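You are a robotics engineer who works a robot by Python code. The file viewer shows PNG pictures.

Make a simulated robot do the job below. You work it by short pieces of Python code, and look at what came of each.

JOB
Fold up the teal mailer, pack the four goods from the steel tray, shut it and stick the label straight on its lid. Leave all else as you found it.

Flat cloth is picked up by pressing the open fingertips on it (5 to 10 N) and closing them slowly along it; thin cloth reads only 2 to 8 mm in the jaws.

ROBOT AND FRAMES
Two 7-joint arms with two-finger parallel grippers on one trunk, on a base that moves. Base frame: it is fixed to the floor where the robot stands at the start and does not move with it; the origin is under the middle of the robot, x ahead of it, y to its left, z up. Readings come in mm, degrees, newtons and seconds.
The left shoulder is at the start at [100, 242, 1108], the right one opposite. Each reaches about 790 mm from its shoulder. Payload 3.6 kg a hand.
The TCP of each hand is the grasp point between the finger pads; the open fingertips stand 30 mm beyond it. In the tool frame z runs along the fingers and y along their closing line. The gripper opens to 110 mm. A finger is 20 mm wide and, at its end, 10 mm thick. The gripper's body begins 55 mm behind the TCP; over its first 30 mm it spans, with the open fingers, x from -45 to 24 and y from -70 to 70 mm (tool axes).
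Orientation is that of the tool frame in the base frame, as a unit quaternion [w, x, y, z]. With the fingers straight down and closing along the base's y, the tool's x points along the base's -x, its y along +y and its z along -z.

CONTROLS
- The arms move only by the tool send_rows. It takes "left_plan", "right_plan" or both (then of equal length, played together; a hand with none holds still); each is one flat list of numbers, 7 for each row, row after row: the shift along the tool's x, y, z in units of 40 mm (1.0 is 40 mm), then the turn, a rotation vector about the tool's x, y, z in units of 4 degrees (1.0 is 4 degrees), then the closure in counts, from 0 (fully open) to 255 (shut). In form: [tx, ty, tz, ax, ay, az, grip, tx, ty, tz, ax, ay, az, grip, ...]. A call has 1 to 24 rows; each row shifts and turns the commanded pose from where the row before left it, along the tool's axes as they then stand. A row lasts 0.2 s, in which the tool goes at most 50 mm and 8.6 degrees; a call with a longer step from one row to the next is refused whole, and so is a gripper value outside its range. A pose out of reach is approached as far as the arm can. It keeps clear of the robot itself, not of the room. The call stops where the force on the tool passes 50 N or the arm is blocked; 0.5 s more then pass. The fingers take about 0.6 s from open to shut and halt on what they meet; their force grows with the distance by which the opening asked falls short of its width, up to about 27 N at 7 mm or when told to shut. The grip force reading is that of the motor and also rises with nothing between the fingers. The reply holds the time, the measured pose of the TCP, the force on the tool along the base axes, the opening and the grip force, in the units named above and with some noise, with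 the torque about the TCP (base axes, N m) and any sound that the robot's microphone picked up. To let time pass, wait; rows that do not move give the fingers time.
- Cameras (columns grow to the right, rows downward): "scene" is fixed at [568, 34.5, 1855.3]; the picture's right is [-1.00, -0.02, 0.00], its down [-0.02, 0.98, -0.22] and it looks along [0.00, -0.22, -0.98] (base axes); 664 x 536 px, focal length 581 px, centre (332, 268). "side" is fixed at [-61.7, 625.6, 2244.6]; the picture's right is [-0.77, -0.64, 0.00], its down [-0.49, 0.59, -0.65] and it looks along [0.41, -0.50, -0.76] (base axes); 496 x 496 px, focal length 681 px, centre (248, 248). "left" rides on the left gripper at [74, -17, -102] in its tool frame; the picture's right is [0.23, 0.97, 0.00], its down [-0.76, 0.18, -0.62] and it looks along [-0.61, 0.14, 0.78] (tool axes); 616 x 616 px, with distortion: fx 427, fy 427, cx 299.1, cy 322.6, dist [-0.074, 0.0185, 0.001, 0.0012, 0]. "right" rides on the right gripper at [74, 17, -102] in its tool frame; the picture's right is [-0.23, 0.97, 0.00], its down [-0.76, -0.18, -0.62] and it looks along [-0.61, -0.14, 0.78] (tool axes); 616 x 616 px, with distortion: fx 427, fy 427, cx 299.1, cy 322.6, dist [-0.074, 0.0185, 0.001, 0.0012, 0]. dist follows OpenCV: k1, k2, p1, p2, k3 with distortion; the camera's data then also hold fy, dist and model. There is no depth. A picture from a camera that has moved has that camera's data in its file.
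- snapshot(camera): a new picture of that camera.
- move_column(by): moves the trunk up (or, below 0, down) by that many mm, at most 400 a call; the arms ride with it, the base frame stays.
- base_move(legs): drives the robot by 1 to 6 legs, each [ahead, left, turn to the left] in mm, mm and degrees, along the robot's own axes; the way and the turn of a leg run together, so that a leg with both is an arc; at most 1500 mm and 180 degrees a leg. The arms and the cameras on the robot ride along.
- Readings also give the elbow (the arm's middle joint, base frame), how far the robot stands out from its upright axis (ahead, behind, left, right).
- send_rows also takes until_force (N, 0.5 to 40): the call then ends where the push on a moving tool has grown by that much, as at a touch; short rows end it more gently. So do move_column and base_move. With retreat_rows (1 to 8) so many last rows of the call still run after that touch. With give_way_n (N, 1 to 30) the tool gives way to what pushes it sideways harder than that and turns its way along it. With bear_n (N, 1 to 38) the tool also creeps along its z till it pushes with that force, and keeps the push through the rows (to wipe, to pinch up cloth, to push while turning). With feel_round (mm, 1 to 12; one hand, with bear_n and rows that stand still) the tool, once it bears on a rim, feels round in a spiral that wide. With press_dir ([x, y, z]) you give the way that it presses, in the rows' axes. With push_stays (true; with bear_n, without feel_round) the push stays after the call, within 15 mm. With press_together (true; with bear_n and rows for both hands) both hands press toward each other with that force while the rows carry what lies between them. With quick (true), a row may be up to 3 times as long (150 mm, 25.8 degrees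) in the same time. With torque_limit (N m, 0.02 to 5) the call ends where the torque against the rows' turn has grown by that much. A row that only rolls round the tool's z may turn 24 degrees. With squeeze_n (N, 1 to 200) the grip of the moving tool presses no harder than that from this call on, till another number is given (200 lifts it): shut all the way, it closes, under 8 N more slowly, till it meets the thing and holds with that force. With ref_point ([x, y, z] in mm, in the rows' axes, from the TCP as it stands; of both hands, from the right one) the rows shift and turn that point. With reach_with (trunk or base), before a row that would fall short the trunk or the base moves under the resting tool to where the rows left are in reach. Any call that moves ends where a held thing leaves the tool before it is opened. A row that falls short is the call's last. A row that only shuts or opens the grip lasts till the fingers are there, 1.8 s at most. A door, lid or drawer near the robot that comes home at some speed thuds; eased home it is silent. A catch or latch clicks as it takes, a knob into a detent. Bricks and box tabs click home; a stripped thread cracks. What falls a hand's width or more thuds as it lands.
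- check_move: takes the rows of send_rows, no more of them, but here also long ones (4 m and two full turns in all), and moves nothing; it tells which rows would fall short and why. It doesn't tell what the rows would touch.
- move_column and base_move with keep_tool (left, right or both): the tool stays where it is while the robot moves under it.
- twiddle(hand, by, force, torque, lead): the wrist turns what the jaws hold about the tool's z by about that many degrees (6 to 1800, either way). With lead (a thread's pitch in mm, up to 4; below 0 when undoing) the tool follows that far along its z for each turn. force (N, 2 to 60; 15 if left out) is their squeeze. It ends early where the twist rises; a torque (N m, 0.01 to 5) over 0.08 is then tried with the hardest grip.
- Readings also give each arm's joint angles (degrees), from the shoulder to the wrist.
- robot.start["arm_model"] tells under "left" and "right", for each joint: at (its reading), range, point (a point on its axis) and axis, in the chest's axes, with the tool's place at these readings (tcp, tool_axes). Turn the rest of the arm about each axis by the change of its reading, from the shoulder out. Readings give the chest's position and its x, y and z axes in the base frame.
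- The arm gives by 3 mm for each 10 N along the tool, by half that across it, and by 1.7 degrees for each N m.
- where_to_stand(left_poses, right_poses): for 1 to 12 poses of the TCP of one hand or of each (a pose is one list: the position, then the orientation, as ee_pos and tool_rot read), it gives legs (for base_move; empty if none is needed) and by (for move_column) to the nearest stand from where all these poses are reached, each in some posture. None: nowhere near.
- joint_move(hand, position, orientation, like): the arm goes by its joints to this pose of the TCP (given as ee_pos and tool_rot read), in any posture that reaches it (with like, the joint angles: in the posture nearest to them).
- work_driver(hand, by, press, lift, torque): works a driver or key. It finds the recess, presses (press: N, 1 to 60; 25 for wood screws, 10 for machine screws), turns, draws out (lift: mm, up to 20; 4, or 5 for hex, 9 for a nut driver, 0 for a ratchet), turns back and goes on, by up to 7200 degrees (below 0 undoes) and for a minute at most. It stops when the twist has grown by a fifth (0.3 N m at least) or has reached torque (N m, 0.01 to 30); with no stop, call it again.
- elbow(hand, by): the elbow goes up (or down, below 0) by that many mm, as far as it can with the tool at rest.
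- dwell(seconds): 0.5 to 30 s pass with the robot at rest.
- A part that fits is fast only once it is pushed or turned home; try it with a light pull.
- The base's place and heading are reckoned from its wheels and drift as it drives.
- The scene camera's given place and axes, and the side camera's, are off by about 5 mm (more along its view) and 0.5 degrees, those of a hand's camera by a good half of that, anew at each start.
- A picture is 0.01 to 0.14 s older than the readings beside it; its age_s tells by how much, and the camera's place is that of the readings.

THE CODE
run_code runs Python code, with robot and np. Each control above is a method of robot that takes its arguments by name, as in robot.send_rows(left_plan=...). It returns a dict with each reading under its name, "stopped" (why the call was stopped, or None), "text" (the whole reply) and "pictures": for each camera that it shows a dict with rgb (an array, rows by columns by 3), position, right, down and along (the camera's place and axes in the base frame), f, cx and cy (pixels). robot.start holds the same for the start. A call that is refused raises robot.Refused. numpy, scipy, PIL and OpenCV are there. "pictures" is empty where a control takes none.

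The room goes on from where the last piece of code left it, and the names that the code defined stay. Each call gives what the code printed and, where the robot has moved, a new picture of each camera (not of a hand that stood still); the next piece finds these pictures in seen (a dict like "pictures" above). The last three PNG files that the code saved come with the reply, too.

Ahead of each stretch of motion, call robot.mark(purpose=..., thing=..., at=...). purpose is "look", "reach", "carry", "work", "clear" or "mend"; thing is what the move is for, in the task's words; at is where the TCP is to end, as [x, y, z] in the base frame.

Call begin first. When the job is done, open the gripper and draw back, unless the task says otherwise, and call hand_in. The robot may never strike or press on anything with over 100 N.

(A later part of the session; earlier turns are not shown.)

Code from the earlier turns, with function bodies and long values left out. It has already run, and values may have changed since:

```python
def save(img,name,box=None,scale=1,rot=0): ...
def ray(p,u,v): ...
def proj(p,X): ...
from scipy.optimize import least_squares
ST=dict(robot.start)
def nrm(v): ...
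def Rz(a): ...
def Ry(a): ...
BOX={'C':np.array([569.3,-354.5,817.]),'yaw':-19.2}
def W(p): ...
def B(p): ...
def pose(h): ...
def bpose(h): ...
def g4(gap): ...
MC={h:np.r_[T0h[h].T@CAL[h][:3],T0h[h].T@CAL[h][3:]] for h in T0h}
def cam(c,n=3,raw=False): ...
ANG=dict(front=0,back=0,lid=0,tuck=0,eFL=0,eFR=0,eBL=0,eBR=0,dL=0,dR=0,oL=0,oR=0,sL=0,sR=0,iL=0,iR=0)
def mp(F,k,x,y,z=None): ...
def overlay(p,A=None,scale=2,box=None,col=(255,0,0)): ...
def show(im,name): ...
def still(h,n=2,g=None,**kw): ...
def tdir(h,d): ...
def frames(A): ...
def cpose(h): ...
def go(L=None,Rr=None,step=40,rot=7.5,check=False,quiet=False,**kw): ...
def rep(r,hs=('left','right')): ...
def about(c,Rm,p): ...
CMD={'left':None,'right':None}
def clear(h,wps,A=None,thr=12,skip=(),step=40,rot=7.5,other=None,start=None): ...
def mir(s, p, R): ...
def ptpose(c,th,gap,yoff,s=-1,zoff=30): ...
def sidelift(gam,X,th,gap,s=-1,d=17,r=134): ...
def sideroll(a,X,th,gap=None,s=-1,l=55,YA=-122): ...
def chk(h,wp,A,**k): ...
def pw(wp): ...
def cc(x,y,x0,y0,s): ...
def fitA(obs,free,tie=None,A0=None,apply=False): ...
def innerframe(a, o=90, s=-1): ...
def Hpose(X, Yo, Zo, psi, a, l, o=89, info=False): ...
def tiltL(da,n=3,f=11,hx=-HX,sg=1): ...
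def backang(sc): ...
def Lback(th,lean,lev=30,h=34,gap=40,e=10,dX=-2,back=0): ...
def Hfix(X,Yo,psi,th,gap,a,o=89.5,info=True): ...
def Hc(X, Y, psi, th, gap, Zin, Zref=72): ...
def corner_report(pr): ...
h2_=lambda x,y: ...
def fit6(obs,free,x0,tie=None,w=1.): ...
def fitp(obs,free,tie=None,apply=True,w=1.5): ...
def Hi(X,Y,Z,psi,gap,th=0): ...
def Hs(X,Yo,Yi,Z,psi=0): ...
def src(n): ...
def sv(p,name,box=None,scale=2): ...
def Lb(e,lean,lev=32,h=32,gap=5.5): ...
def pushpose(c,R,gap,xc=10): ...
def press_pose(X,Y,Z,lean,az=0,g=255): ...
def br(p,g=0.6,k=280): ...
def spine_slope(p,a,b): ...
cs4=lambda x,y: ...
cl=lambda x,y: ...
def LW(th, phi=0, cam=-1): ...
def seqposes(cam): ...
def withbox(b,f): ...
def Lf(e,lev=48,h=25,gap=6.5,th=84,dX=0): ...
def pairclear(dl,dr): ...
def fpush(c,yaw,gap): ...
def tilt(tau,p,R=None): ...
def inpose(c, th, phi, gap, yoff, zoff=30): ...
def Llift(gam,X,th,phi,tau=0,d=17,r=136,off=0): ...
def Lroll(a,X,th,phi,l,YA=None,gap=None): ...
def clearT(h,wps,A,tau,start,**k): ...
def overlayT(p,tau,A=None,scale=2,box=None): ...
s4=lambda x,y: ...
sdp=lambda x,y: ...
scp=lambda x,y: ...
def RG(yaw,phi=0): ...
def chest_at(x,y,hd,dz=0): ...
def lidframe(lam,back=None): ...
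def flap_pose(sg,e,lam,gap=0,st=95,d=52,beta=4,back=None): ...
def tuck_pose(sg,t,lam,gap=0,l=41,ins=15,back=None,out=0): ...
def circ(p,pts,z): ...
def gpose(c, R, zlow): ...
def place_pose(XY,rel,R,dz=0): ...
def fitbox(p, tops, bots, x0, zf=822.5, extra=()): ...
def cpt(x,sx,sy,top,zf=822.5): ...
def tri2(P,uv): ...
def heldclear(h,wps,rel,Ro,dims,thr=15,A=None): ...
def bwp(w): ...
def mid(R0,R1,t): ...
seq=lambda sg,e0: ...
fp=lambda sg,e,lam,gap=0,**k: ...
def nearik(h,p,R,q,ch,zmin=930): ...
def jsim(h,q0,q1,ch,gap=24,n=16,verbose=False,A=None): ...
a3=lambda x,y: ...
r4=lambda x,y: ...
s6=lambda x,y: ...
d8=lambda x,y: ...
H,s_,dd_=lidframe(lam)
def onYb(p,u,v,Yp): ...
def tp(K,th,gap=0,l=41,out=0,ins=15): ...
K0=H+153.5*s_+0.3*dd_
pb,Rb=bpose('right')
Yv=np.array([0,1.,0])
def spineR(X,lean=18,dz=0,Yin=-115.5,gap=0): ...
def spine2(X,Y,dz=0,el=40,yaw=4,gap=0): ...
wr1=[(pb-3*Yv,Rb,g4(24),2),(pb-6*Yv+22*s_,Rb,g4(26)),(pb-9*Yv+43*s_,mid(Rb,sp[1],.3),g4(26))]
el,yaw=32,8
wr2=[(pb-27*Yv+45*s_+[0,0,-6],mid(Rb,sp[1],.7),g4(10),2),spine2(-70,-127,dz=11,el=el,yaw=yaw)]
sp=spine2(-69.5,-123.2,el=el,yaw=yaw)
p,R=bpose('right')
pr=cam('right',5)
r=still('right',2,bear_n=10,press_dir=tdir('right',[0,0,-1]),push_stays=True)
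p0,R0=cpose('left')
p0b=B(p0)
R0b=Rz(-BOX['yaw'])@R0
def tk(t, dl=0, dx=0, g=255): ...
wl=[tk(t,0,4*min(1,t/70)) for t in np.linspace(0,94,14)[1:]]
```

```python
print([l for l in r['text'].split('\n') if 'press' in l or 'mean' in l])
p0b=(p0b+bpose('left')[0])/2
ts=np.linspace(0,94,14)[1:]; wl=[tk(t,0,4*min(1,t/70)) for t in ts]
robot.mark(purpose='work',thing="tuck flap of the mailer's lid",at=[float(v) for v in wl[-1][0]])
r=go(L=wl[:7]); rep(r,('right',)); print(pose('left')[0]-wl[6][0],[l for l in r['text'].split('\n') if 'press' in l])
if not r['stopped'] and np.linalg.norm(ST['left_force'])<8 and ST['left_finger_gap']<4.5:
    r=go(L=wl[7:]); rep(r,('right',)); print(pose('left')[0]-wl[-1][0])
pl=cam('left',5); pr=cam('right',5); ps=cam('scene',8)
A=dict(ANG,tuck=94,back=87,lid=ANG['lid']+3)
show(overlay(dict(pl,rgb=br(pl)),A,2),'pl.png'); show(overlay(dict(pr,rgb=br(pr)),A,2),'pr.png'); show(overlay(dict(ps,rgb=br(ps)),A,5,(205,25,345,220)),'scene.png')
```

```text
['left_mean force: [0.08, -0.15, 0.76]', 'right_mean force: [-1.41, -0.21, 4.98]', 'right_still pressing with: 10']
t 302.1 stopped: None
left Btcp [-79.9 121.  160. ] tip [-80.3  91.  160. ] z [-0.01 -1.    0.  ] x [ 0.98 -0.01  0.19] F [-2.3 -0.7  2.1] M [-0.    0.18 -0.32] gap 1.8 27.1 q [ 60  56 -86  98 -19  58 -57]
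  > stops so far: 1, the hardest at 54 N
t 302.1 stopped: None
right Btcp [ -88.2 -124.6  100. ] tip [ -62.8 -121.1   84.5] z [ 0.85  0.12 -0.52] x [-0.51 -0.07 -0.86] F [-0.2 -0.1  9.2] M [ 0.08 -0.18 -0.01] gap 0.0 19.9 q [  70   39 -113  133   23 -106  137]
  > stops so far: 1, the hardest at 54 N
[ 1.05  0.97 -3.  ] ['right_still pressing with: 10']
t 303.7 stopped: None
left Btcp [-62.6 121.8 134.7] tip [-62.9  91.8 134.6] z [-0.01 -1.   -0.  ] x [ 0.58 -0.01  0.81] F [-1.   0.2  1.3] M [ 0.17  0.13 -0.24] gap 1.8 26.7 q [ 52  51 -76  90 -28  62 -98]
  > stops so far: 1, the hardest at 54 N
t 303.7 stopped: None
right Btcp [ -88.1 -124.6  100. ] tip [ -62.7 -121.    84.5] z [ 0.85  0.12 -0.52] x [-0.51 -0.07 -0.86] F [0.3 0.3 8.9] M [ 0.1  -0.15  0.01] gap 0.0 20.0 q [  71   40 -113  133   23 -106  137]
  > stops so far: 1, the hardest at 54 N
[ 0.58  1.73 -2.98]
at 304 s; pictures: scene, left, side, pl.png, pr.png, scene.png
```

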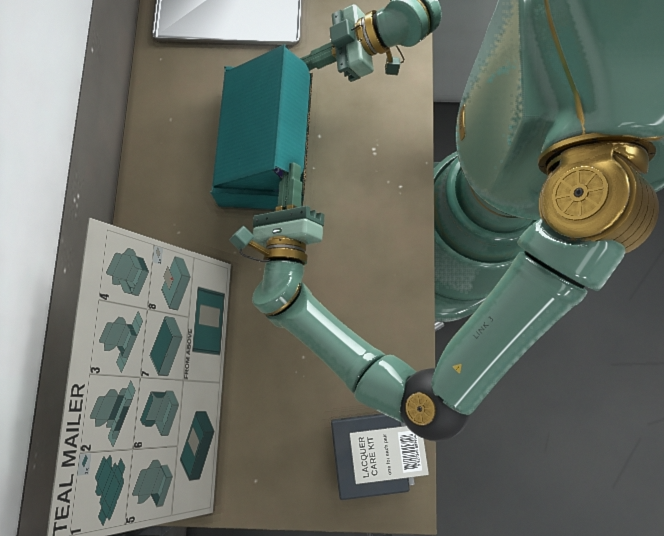

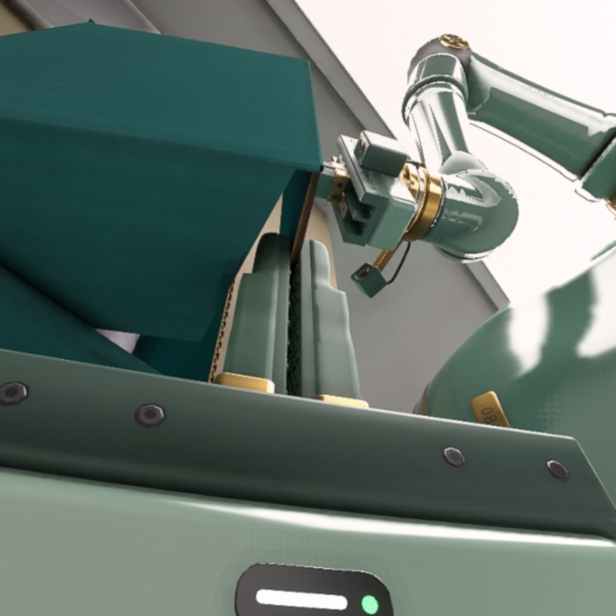

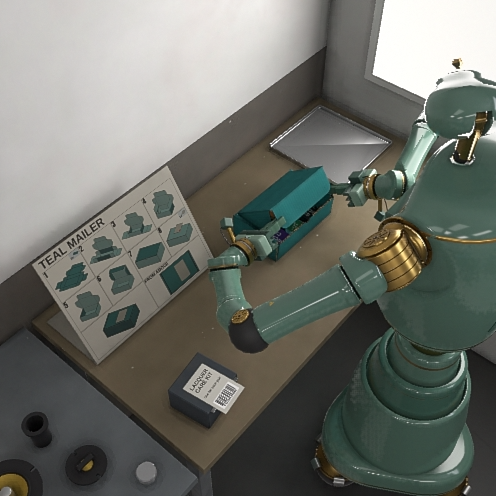

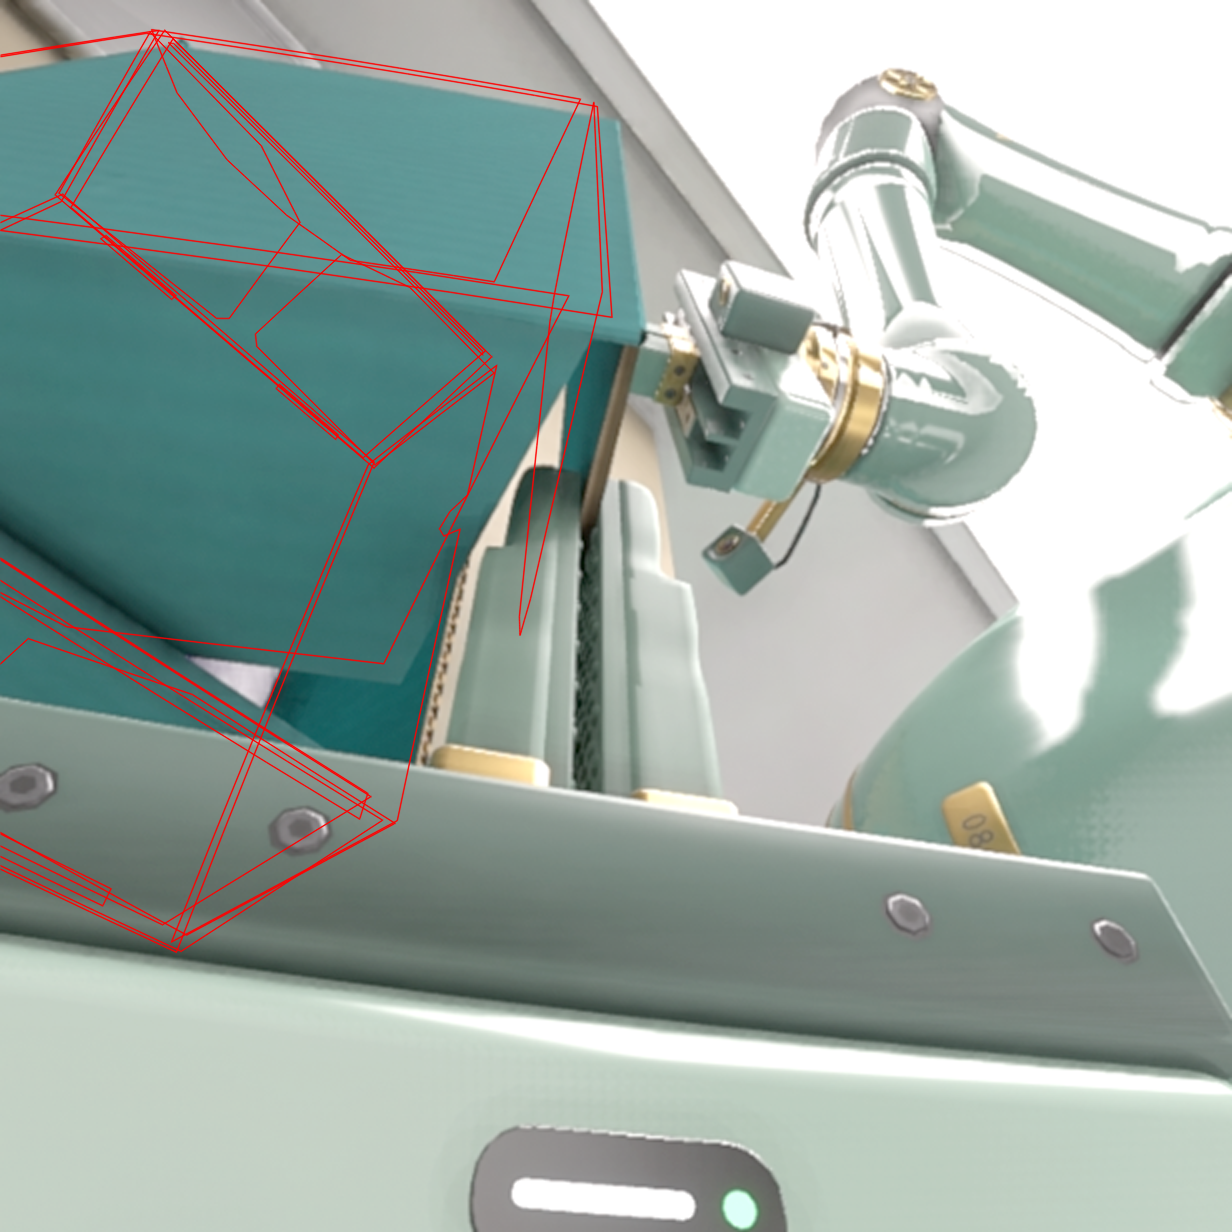

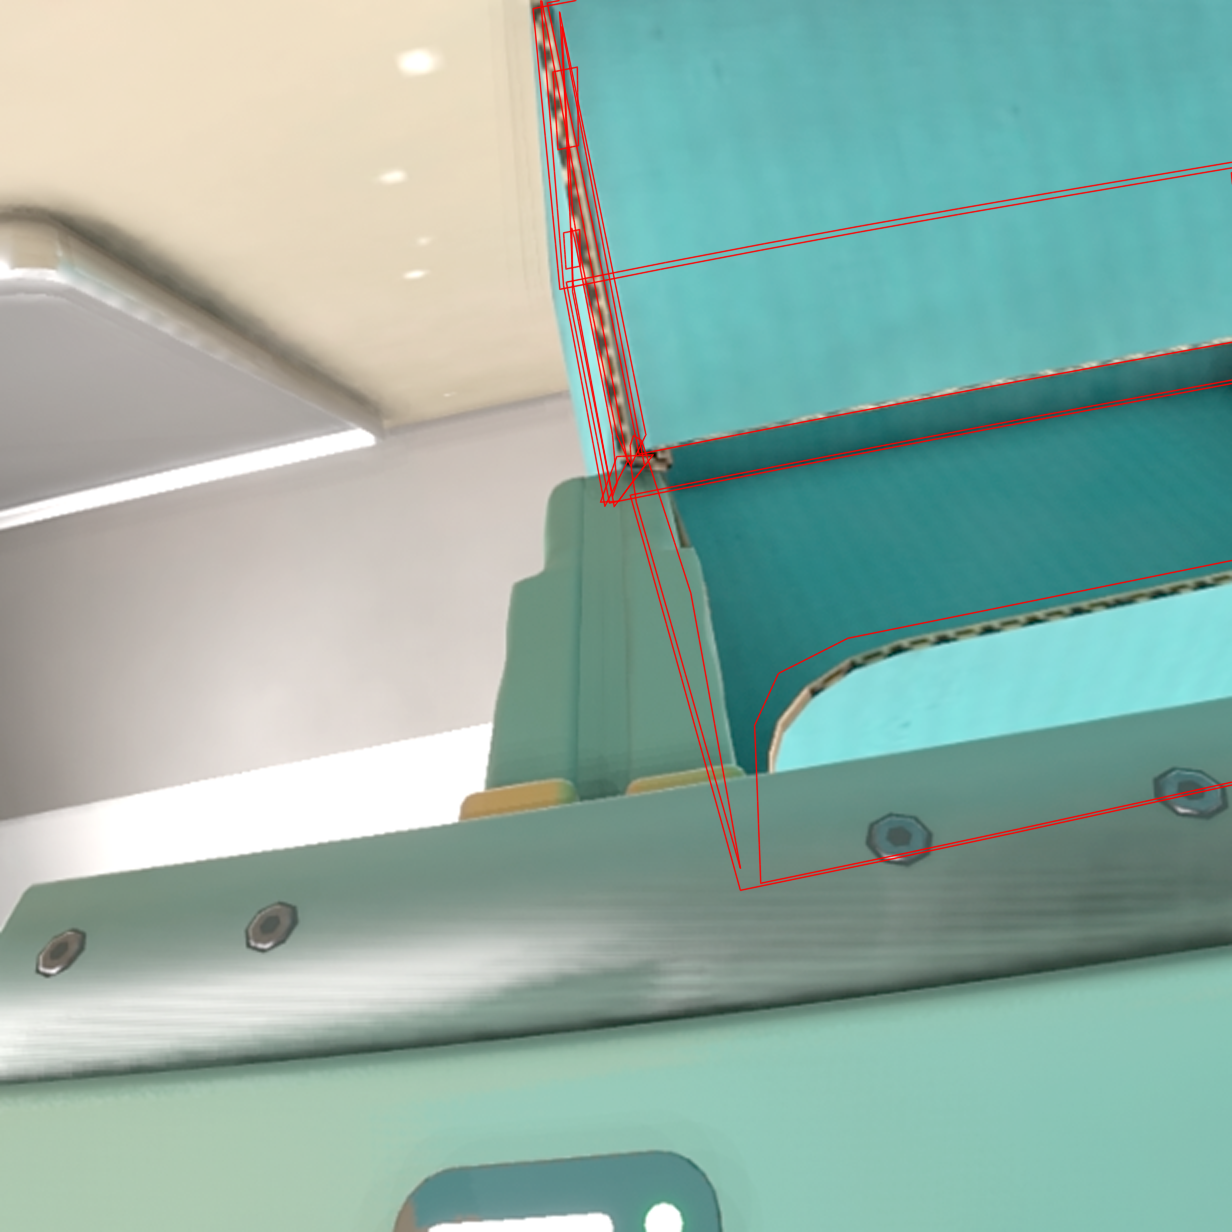

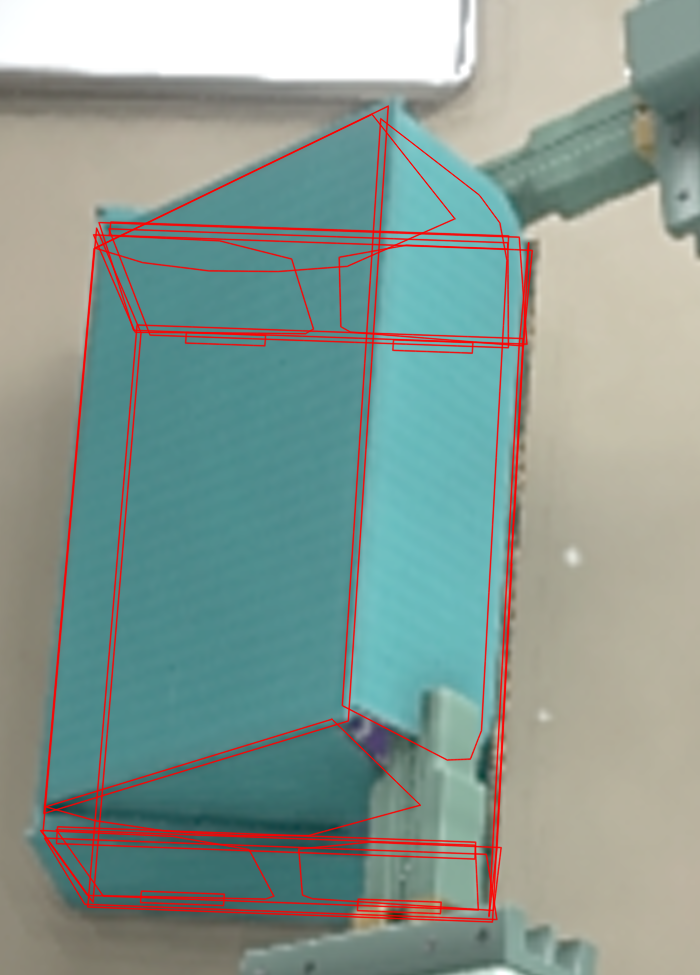

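```python
pd_=cam('side',8)
save(br(ps,.6),'scene.png',box=(270,35,330,215),scale=7); save(br(pd_,.6),'side.png',box=(225,155,345,270),scale=8)
save(br(pr,.6),'pr.png',box=(300,150,616,400),scale=3.5)
```

```text
at 304 s; pictures: scene.png, side.png, pr.png
```

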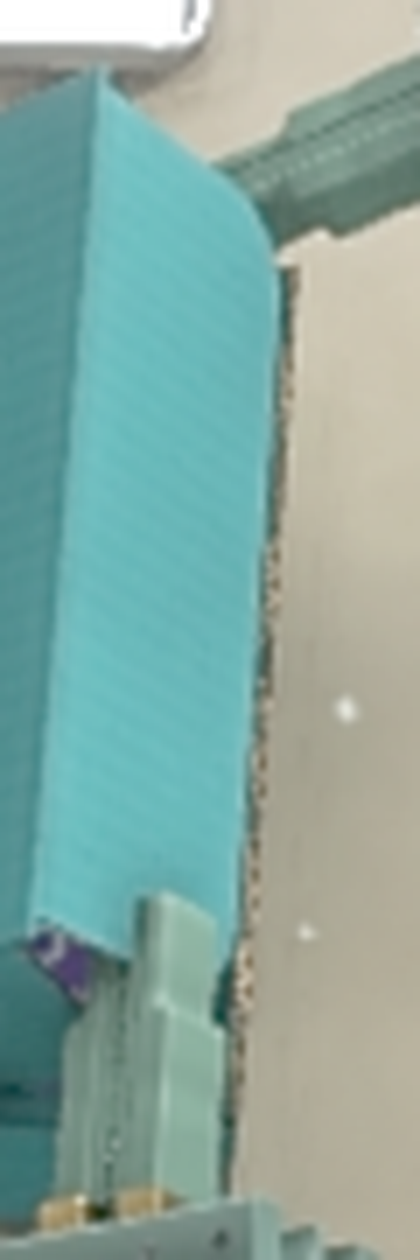

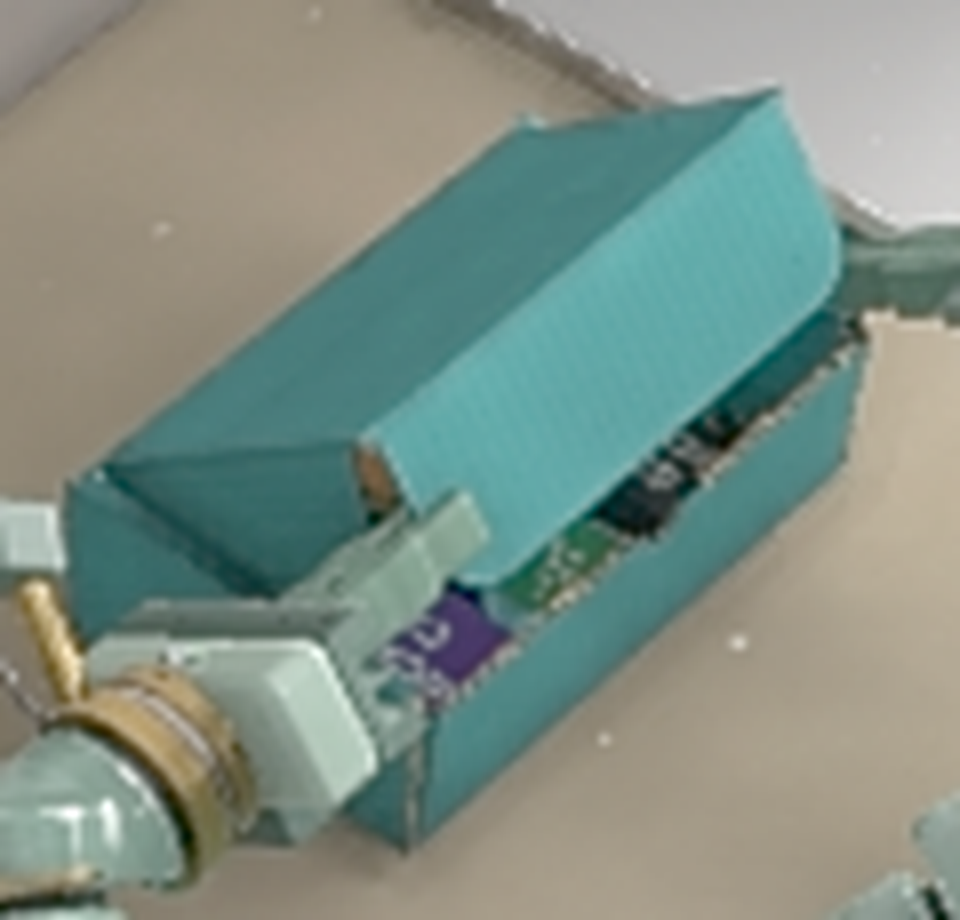

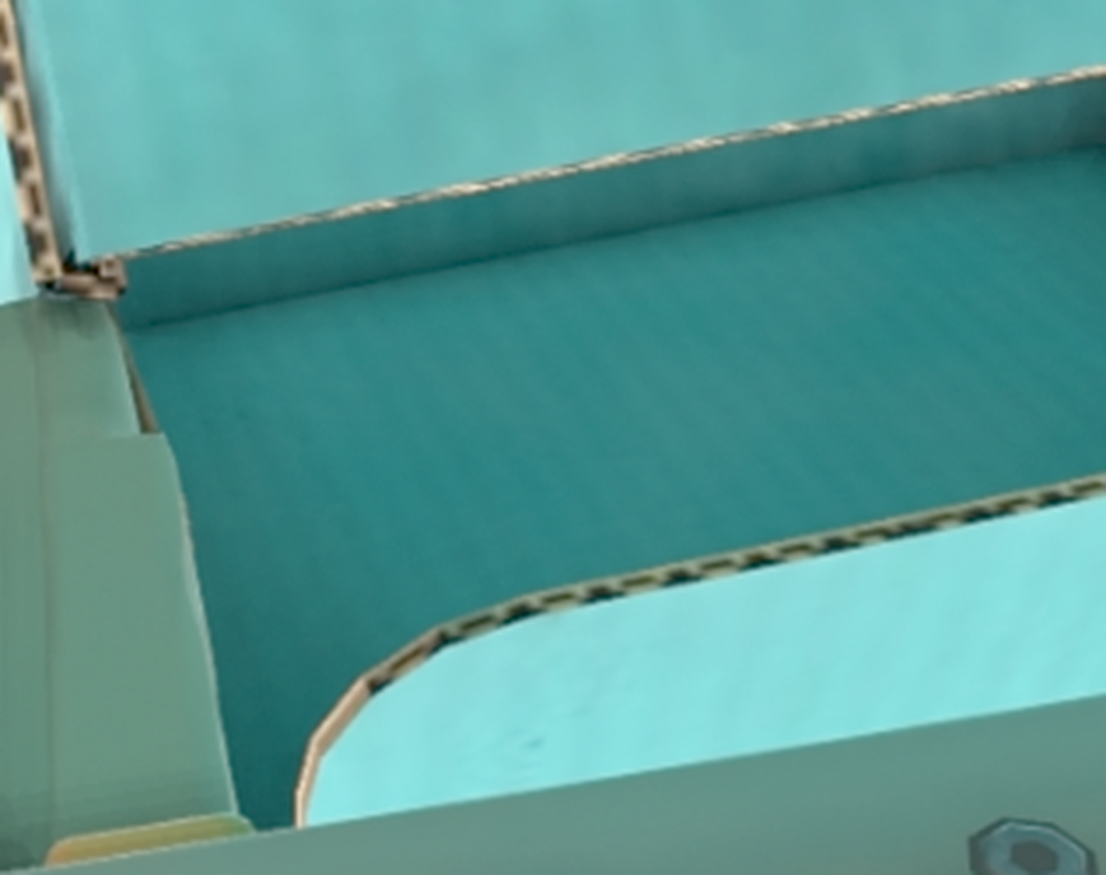

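```python
def fitl(obs,lobs,free,apply=False,w=3,extra=None):
    C0=BOX['C'].copy(); y0=BOX['yaw']
    mk=lambda x: dict(ANG,**{k:x[3+i] for i,k in enumerate(free)})
    def rs(x):
        F=frames(mk(x)); r=[]; Wp=lambda k,*a: C0+[x[0],x[1],0]+Rz(y0+x[2])@mp(F,k,*a)
        for o in obs:
            p,u,v,k=o[:4]; r+=list((proj(p,Wp(k,*o[4:]))[0]-[u,v])/(w if p['name'] in MC else 1.))
        for p,u,v,k,a,b in lobs:
            o,d=ray(p,u,v); A_,B_=Wp(k,*a),Wp(k,*b); n=nrm(np.cross(A_-o,B_-o)); r.append((n@d)*p['f']/(w if p['name'] in MC else .7))
        return np.r_[r,x[:3]/50,(x[3:]-[ANG[k] for k in free])/40]
    f=least_squares(rs,np.r_[0,0,0,[ANG[k] for k in free]]); x=f.x
    print('C',(C0[:2]+x[:2]).round(1),'yaw %.2f'%(y0+x[2]),{k:round(float(x[3+i]),1) for i,k in enumerate(free)}); print(' res',f.fun[:2*len(obs)].round(1),f.fun[2*len(obs):2*len(obs)+len(lobs)].round(1))
    if apply: BOX['C']=C0+[x[0],x[1],0]; BOX['yaw']=y0+x[2]; ANG.update(mk(x))
    return mk(x)
ANG['tuck']=94
s7=lambda x,y: cc(x,y,270,35,7); s5=lambda x,y: cc(x,y,205,25,5); r35=lambda x,y: cc(x,y,300,150,3.5)
FW=lambda z:('front',(-150,-100,z),(-150,100,z)); TK=lambda z:('tuck',(369,-80,z),(369,80,z)); CR=('lid',(299,-100,-1),(299,100,-1))
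oS=[(ps,*s5(97,208),'oR',77,-194.3,-1),(ps,*s5(27,832),'oL',77,194.3,-1),(ps,*s5(72,908),'oL',77,119.5,-1),(ps,*s7(100,68),'lid',299,-109.5,-1),(ps,*s7(33,932),'lid',299,109.5,-1),(ps,*s5(45,806),'lid',149.5,109.5,-1),
    (pd_,*d8(403,853),'oL',-77,119.5,-1),(pd_,*d8(521,120),'oR',77,-194.3,.5),(pd_,*d8(778,90),'lid',299,-109.5,-1),(pd_,*d8(365,440),'lid',299,109.5,.5),(pd_,*d8(66,484),'oL',77,194.3,-1),(pd_,*d8(864,350),'front',-150,-117,-1)]
lS=[(ps,*s7(293,290))+FW(.5),(ps,*s7(272,600))+FW(.5),(ps,*s7(244,1000))+FW(.5),(ps,*s7(234,1150))+FW(.5),(ps,*s7(278,320))+TK(-1),(ps,*s7(238,890))+TK(-1),(pd_,*d8(800,322))+TK(-1),(pd_,*d8(520,570))+TK(-1)]
oR_=[(pr,*r35(46,275),'oR',-77,-194.3,.5),(pr,*r35(120,288),'iR',-73,-200.3,.5)]
lR=[(pr,*r35(200,241))+FW(.5),(pr,*r35(1050,81))+FW(.5),(pr,*r35(620,587))+TK(.5),(pr,*r35(1050,494))+TK(.5),(pr,*r35(200,320),'lid',(149.5,-100,2),(149.5,100,2)),(pr,*r35(1000,165),'lid',(149.5,-100,2),(149.5,100,2))]
oL_=[(pl,*h2_(642,342),'lid',299,109.5,-1),(pl,*h2_(617,122),'lid',299,-109.5,-1),(pl,*h2_(402,683),'dL',270,175,-1),(pl,*h2_(183,40),'oR',77,-194.3,-1)]
lL=[(pl,*h2_(460,580))+FW(.5),(pl,*h2_(426,750))+FW(.5),(pl,*h2_(628,360),'tuck',(300,104.5,.5),(350,104.5,.5)),(pl,*h2_(590,515),'tuck',(300,104.5,.5),(350,104.5,.5))]
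def gapcalc(A):
    F=frames(A); Hh=mp(F,'lid',149.5,0,.5); tk_=mp(F,'tuck',369,0,-1); fw=mp(F,'front',-150,0,2)
    print('  tuck tip',tk_.round(1),'r %.1f'%np.linalg.norm(tk_-Hh),'wall',fw.round(1),'r %.1f'%np.linalg.norm(fw-Hh),'lam %.1f'%(A['back']+A['lid']-90))
fr=['back','lid','tuck','front']
for nm,o,l in (('fixed',oS,lS),('fixed+right',oS+oR_,lS+lR),('fixed+left',oS+oL_,lS+lL),('all',oS+oR_+oL_,lS+lR+lL)):
    print(nm); gapcalc(fitl(o,l,fr))
```

```text
fixed
C [ 703.9 -430.7] yaw -1.79 {'back': 92.6, 'lid': 47.9, 'tuck': 95.3, 'front': 83.2}
 res [ 0.   0.2  0.5  1.4 -0.2 -0.5  0.5  0.4 -0.2  0.1 -0.1 -0.3  0.3 -0.1 -0.4 -0.5  0.6 -0.5 -0.3  0.1 -0.4 -0.3  1.  -1.8] [ 0.2  0.   0.  -0.1  0.2  0.1  0.  -0.6]
  tuck tip [-83.9   0.  112.4] r 160.5 wall [-82.9   0.   74.6] r 155.0 lam 50.5
fixed+right
C [ 703.4 -429.9] yaw -1.96 {'back': 92.9, 'lid': 47.2, 'tuck': 95.5, 'front': 83.5}
 res [ 0.4  0.6  0.5  1.8 -0.2 -0.2  0.5  0.6 -0.5  0.5  0.1  0.1  0.   0.1 -0.4 -0.3  0.5 -0.6 -0.6 -0.  -0.5 -0.1  0.9 -1.5  0.   0.7 -1.3 -0.4] [ 0.4  0.1 -0.2 -0.4  0.5  0.1 -0.  -0.9  0.4  0.2  0.2 -0.1  0.9  0.5]
  tuck tip [-83.7   0.  113.6] r 160.3 wall [-82.4   0.   74.7] r 154.2 lam 50.1
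fixed+left
C [ 702.4 -430.4] yaw -1.67 {'back': 93.3, 'lid': 47.5, 'tuck': 97.2, 'front': 83.7}
 res [ 0.7  0.5  1.5  1.7  0.7 -0.3  2.   0.8  1.8  0.5  1.3  0.1  0.7  0.2 -0.2 -0.3  1.3  0.1  0.6  0.9 -0.   0.1  1.2 -1.7 -0.3 -3.1 -0.5 -0.9  0.   1.4 -2.1 -1.7] [ 0.5  0.6  0.7  0.7  0.6  0.8  0.8  0.3 -1.4 -2.2 -0.5 -2.4]
  tuck tip [-83.    0.  110.3] r 158.3 wall [-82.2   0.   74.7] r 153.4 lam 50.8
all
C [ 702.2 -429.6] yaw -1.79 {'back': 93.2, 'lid': 47.2, 'tuck': 95.9, 'front': 83.9}
 res [ 0.9  0.8  1.4  2.1  0.7  0.1  1.7  0.9  1.1  0.8  1.2  0.4  0.5  0.5 -0.2 -0.1  1.  -0.   0.1  0.7 -0.2  0.3  1.  -1.5  0.1  0.6 -1.2 -0.5 -0.1 -4.2 -0.3 -1.2  0.2  1.4 -2.  -1.5] [ 0.7  0.6  0.6  0.5  1.5  1.5  0.9  0.3  0.4  0.2  1.2  0.8  0.9  0.6 -1.4 -2.3 -0.5 -1.6]
  tuck tip [-83.9   0.  112.3] r 159.8 wall [-81.9   0.   74.7] r 153.3 lam 50.4
at 304 s; pictures: none, as the robot has not moved
```

```python
def tk(t,dl=0,dx=0,g=255,yw=0,dz=0):
    p=about(K0,Ry(-t),p0b); p=about(H,Ry(-dl),p)+[dx,0,dz]
    return bwp((p,Rz(yw)@Ry(-t-dl)@R0b,g))
r=go(L=[tk(96,1,6,yw=.4),tk(98,2,8,yw=.8),tk(99.5,3,10,yw=1.2)]); rep(r,('right',)); print(pose('left')[0]-tk(99.5,3,10)[0])
pl=cam('left',5); pr=cam('right',5); ps=cam('scene',8); pd_=cam('side',8)
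save(br(ps,.6),'scene.png',box=(200,35,330,215),scale=7); save(br(pd_,.6),'side.png',box=(225,155,345,270),scale=8)
save(br(pl,.5),'pl.png',box=(0,0,400,400),scale=3)
```

```text
t 304.8 stopped: None
left Btcp [-59.2 121.3 127.4] tip [-59.   91.3 127.3] z [ 0.01 -1.   -0.  ] x [0.45 0.   0.89] F [-5.8  0.7  4.5] M [ 0.06 -0.14 -0.52] gap 2.1 26.8 q [  51   50  -75   88  -29   63 -108]
  > stops so far: 1, the hardest at 54 N
t 304.8 stopped: None
right Btcp [ -88.2 -124.2   99.6] tip [ -62.7 -120.7   84.2] z [ 0.85  0.12 -0.51] x [-0.51 -0.07 -0.86] F [ 3.3  0.8 10. ] M [ 0.14 -0.26  0.  ] gap 0.0 19.6 q [  70   39 -113  133   22 -106  137]
  > stops so far: 1, the hardest at 54 N
[-2.34  1.32 -0.81]
at 305 s; pictures: scene, left, side, scene.png, side.png, pl.png
```

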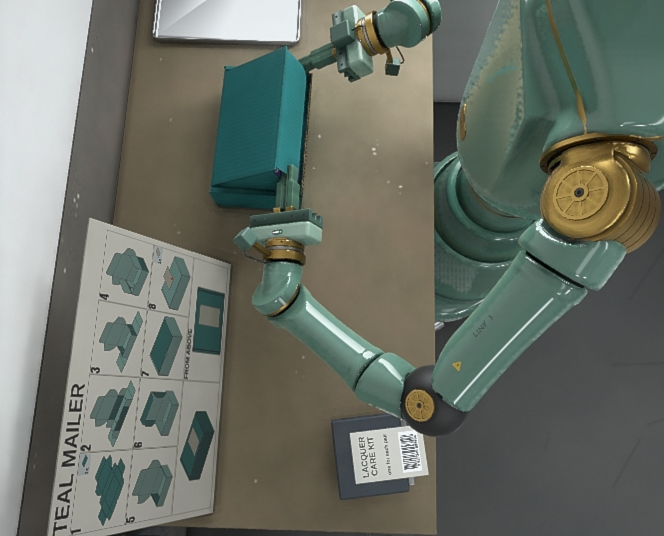

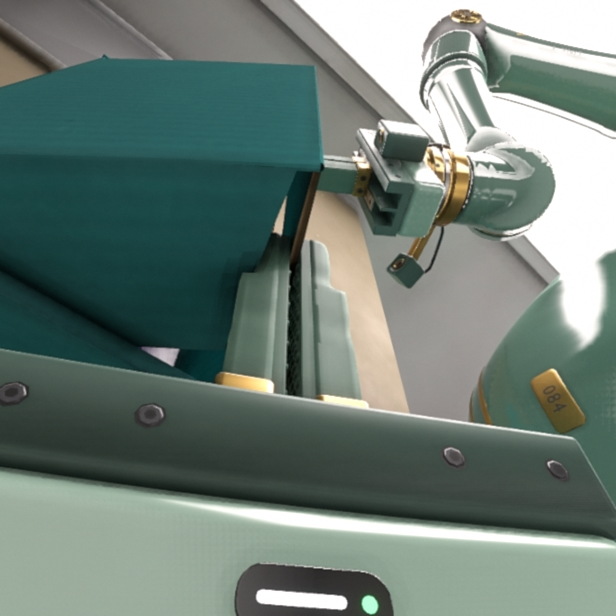

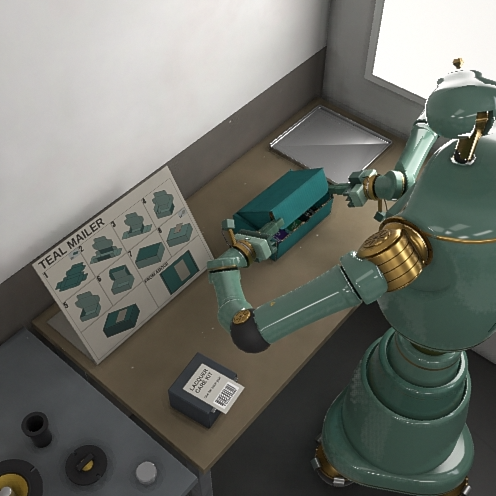

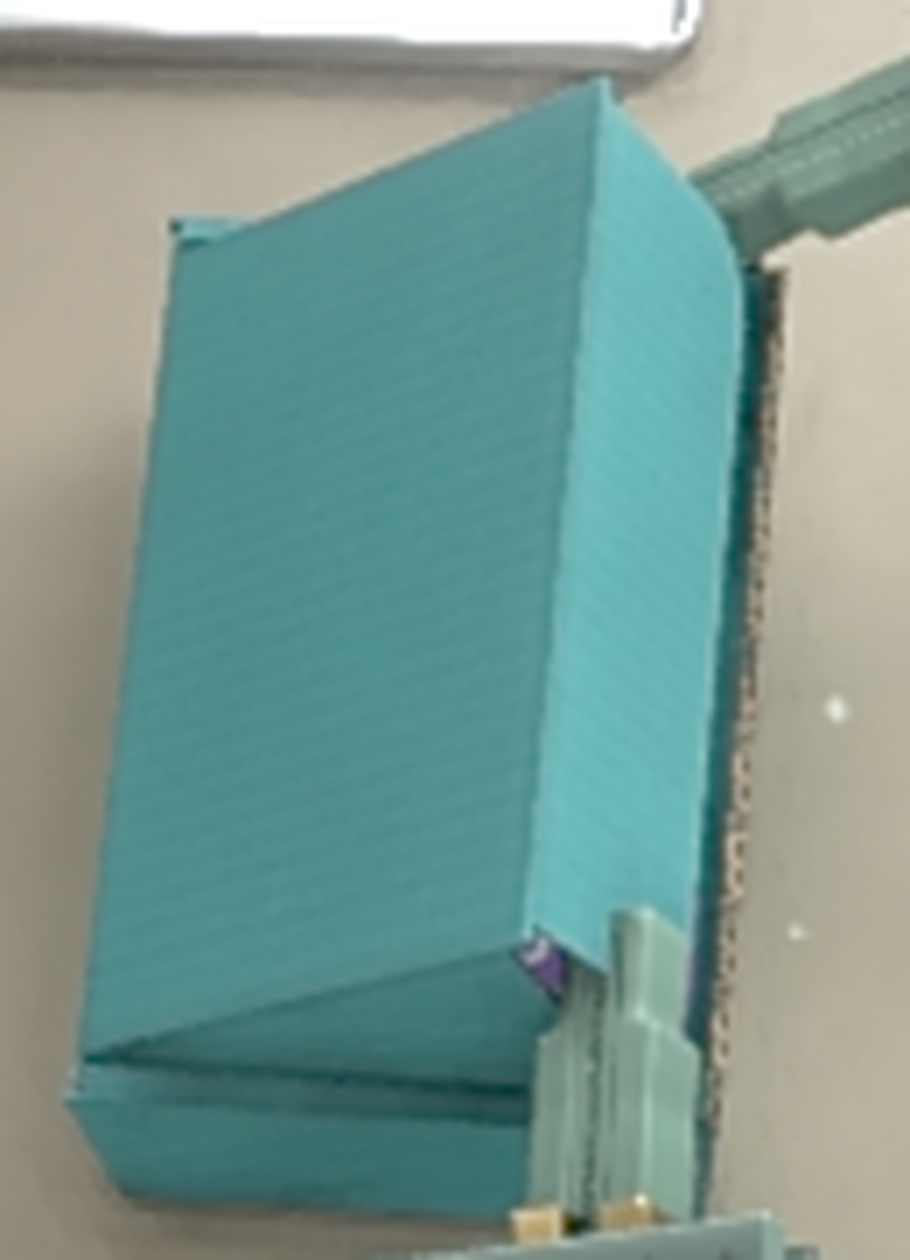

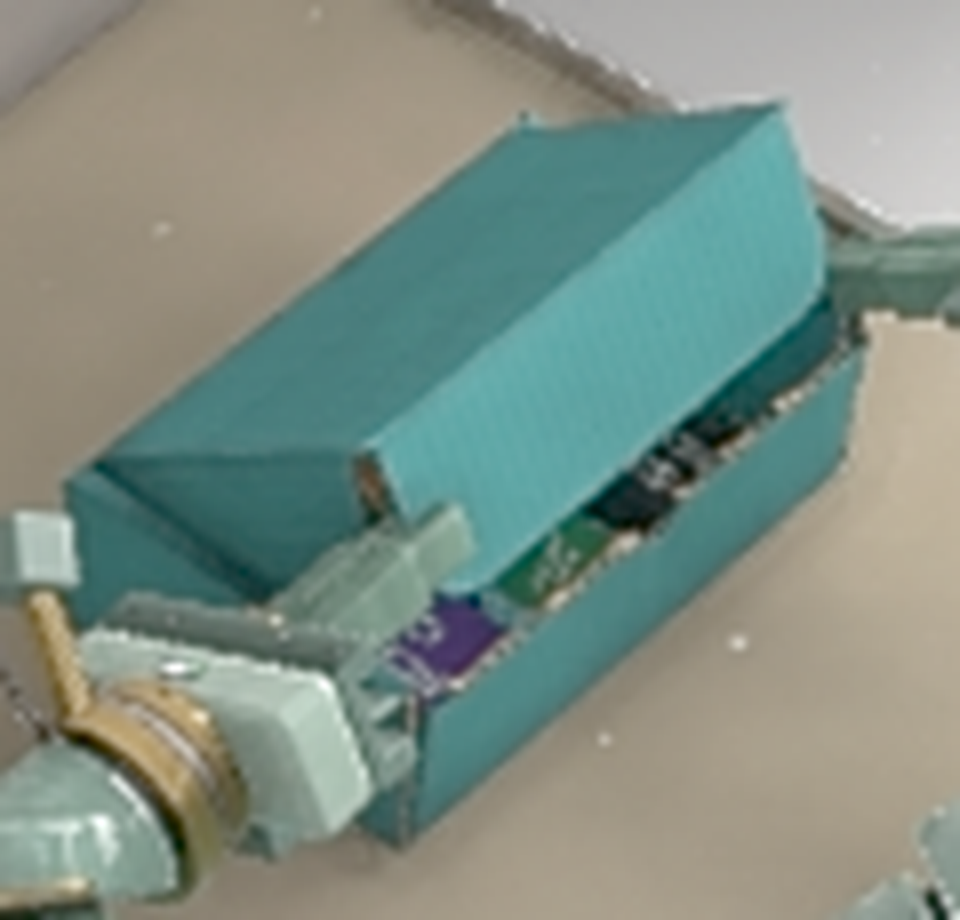

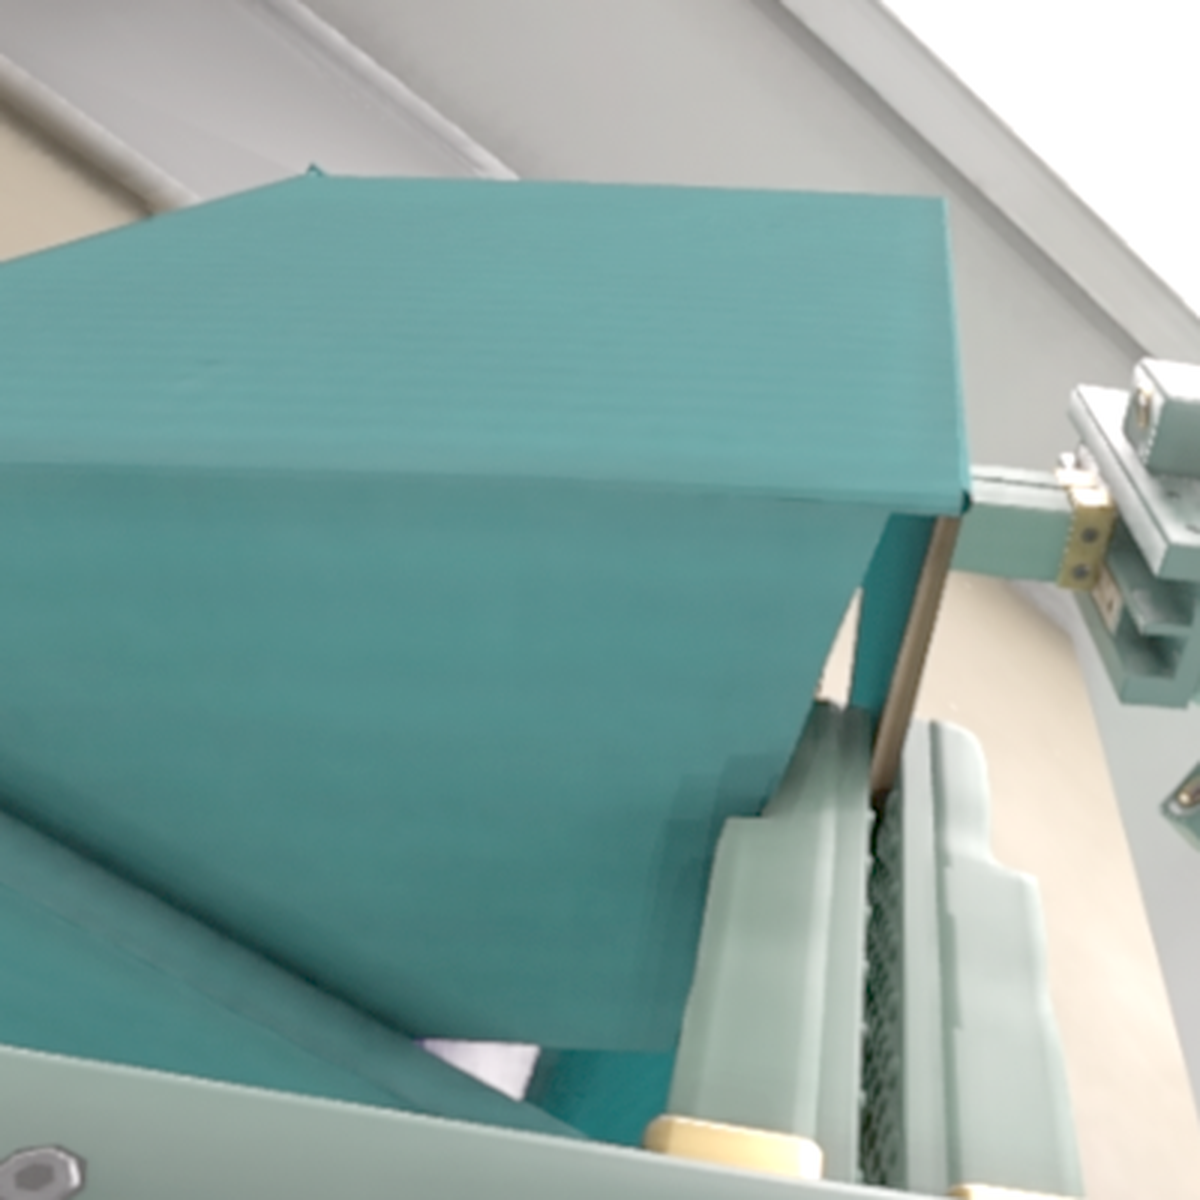

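```python
save(br(pr,.6),'pr.png',box=(300,150,616,400),scale=3.5)
s7=lambda x,y: cc(x,y,200,35,7); l3=lambda x,y: cc(x,y,0,0,3)
oS=[(ps,*s7(170,219),'oR',77,-194.3,-1),(ps,*s7(66,1101),'oL',77,194.3,-1),(ps,*s7(126,1197),'oL',77,119.5,-1),(ps,*s7(606,75),'lid',299,-109.5,-1),(ps,*s7(526,940),'lid',299,109.5,-1),(ps,*s7(80,1057),'lid',149.5,109.5,-1),
    (pd_,*d8(402,847),'oL',-77,119.5,-1),(pd_,*d8(523,119),'oR',77,-194.3,.5),(pd_,*d8(783,101),'lid',299,-109.5,-1),(pd_,*d8(368,447),'lid',299,109.5,.5),(pd_,*d8(65,485),'oL',77,194.3,-1)]
lS=[(ps,*s7(775,290))+FW(.5),(ps,*s7(750,600))+FW(.5),(ps,*s7(722,1000))+FW(.5),(ps,*s7(712,1120))+FW(.5),(ps,*s7(741,320))+TK(-1),(ps,*s7(693,890))+TK(-1),(pd_,*d8(780,335))+TK(-1),(pd_,*d8(520,560))+TK(-1),(ps,*s7(160,340),'lid',(149.5,-100,-1),(149.5,100,-1))]
ANG['tuck']=100
A=fitl(oS,lS,fr); gapcalc(A)
oL_=[(pl,*l3(968,508),'lid',299,109.5,-1),(pl,*l3(944,198),'lid',299,-109.5,-1),(pl,*l3(312,163),'oR',77,-194.3,-1)]
lL=[(pl,*l3(943,530),'tuck',(300,104.5,.5),(350,104.5,.5)),(pl,*l3(884,780),'tuck',(300,104.5,.5),(350,104.5,.5)),(pl,*l3(860,590),'dL',(270,175,.5),(293,109.5,.5)),(pl,*l3(770,800),'dL',(270,175,.5),(293,109.5,.5))]
A2=fitl(oS+oL_,lS+lL,fr); gapcalc(A2)
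```

```text
C [ 704.9 -431.5] yaw -2.08 {'back': 90.8, 'lid': 52.4, 'tuck': 101.6, 'front': 84.5}
 res [-0.   0.   0.6 -0.1  0.4 -0.5 -0.6  1.1  0.   0.   0.3 -0.8 -0.   0.3 -0.6 -0.7  0.3 -0.3 -0.5  0.7 -0.4 -0.9] [ 0.   0.3 -0.2 -0.1 -0.2  0.5 -0.3 -0.5  0.3]
  tuck tip [-76.5   0.  101.2] r 153.3 wall [-81.1   0.   74.8] r 155.6 lam 53.2
C [ 703.9 -430.9] yaw -1.85 {'back': 92.2, 'lid': 51.1, 'tuck': 103.7, 'front': 85.4}
 res [ 0.3  0.5  1.4  0.4  1.2 -0.   0.9  1.5  2.2  0.5  2.1 -0.2  0.4  0.6 -0.6 -0.4  1.   0.3  0.5  1.5 -0.2 -0.5 -1.3 -2.  -1.1 -0.9 -2.  -1.5] [-0.4  0.1 -0.   0.2  0.2  1.4  0.2  0.2  2.2 -0.3 -2.6  0.7  0.1]
  tuck tip [-76.    0.   99.8] r 150.8 wall [-79.9   0.   74.9] r 152.6 lam 53.4
at 305 s; pictures: pr.png
```

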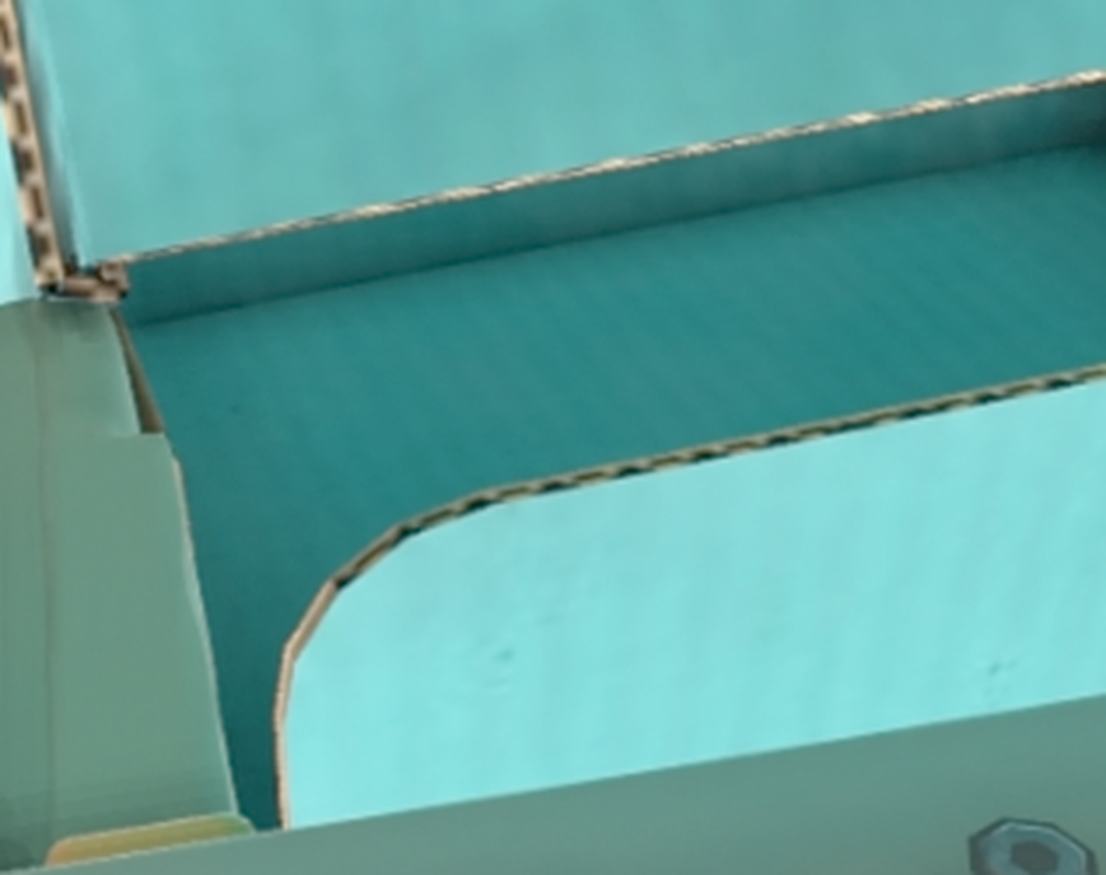

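```python
r=go(L=[tk(99.5,3+d,10,yw=1.2) for d in (2.7,5.4,8)],until_force=5); rep(r,('right',)); print(pose('left')[0]-tk(99.5,11,10)[0])
pl=cam('left',5); pr=cam('right',5); ps=cam('scene',8); pd_=cam('side',8)
save(br(ps,.6),'scene.png',box=(270,35,330,215),scale=7); save(br(pr,.6),'pr.png',box=(300,150,616,400),scale=3.5)
save(br(pl,.5),'pl.png',box=(0,0,400,400),scale=3)
```

```text
t 306.0 stopped: None
left Btcp [-62.7 121.2 106.9] tip [-62.6  91.2 107. ] z [ 0. -1.  0.] x [0.32 0.01 0.95] F [-5.5 -0.2  3.4] M [ 0.02 -0.09 -0.52] gap 2.1 27.3 q [  48   48  -73   85  -31   65 -118]
  > stops so far: 1, the hardest at 54 N
t 306.0 stopped: None
right Btcp [ -88.1 -124.4   99.8] tip [ -62.7 -120.8   84.3] z [ 0.85  0.12 -0.52] x [-0.51 -0.06 -0.86] F [3.4 1.  9.1] M [ 0.13 -0.23  0.  ] gap 0.0 19.7 q [  70   40 -113  133   22 -106  137]
  > stops so far: 1, the hardest at 54 N
[ 0.25  1.13 -0.98]
at 306 s; pictures: scene, left, side, scene.png, pr.png, pl.png
```

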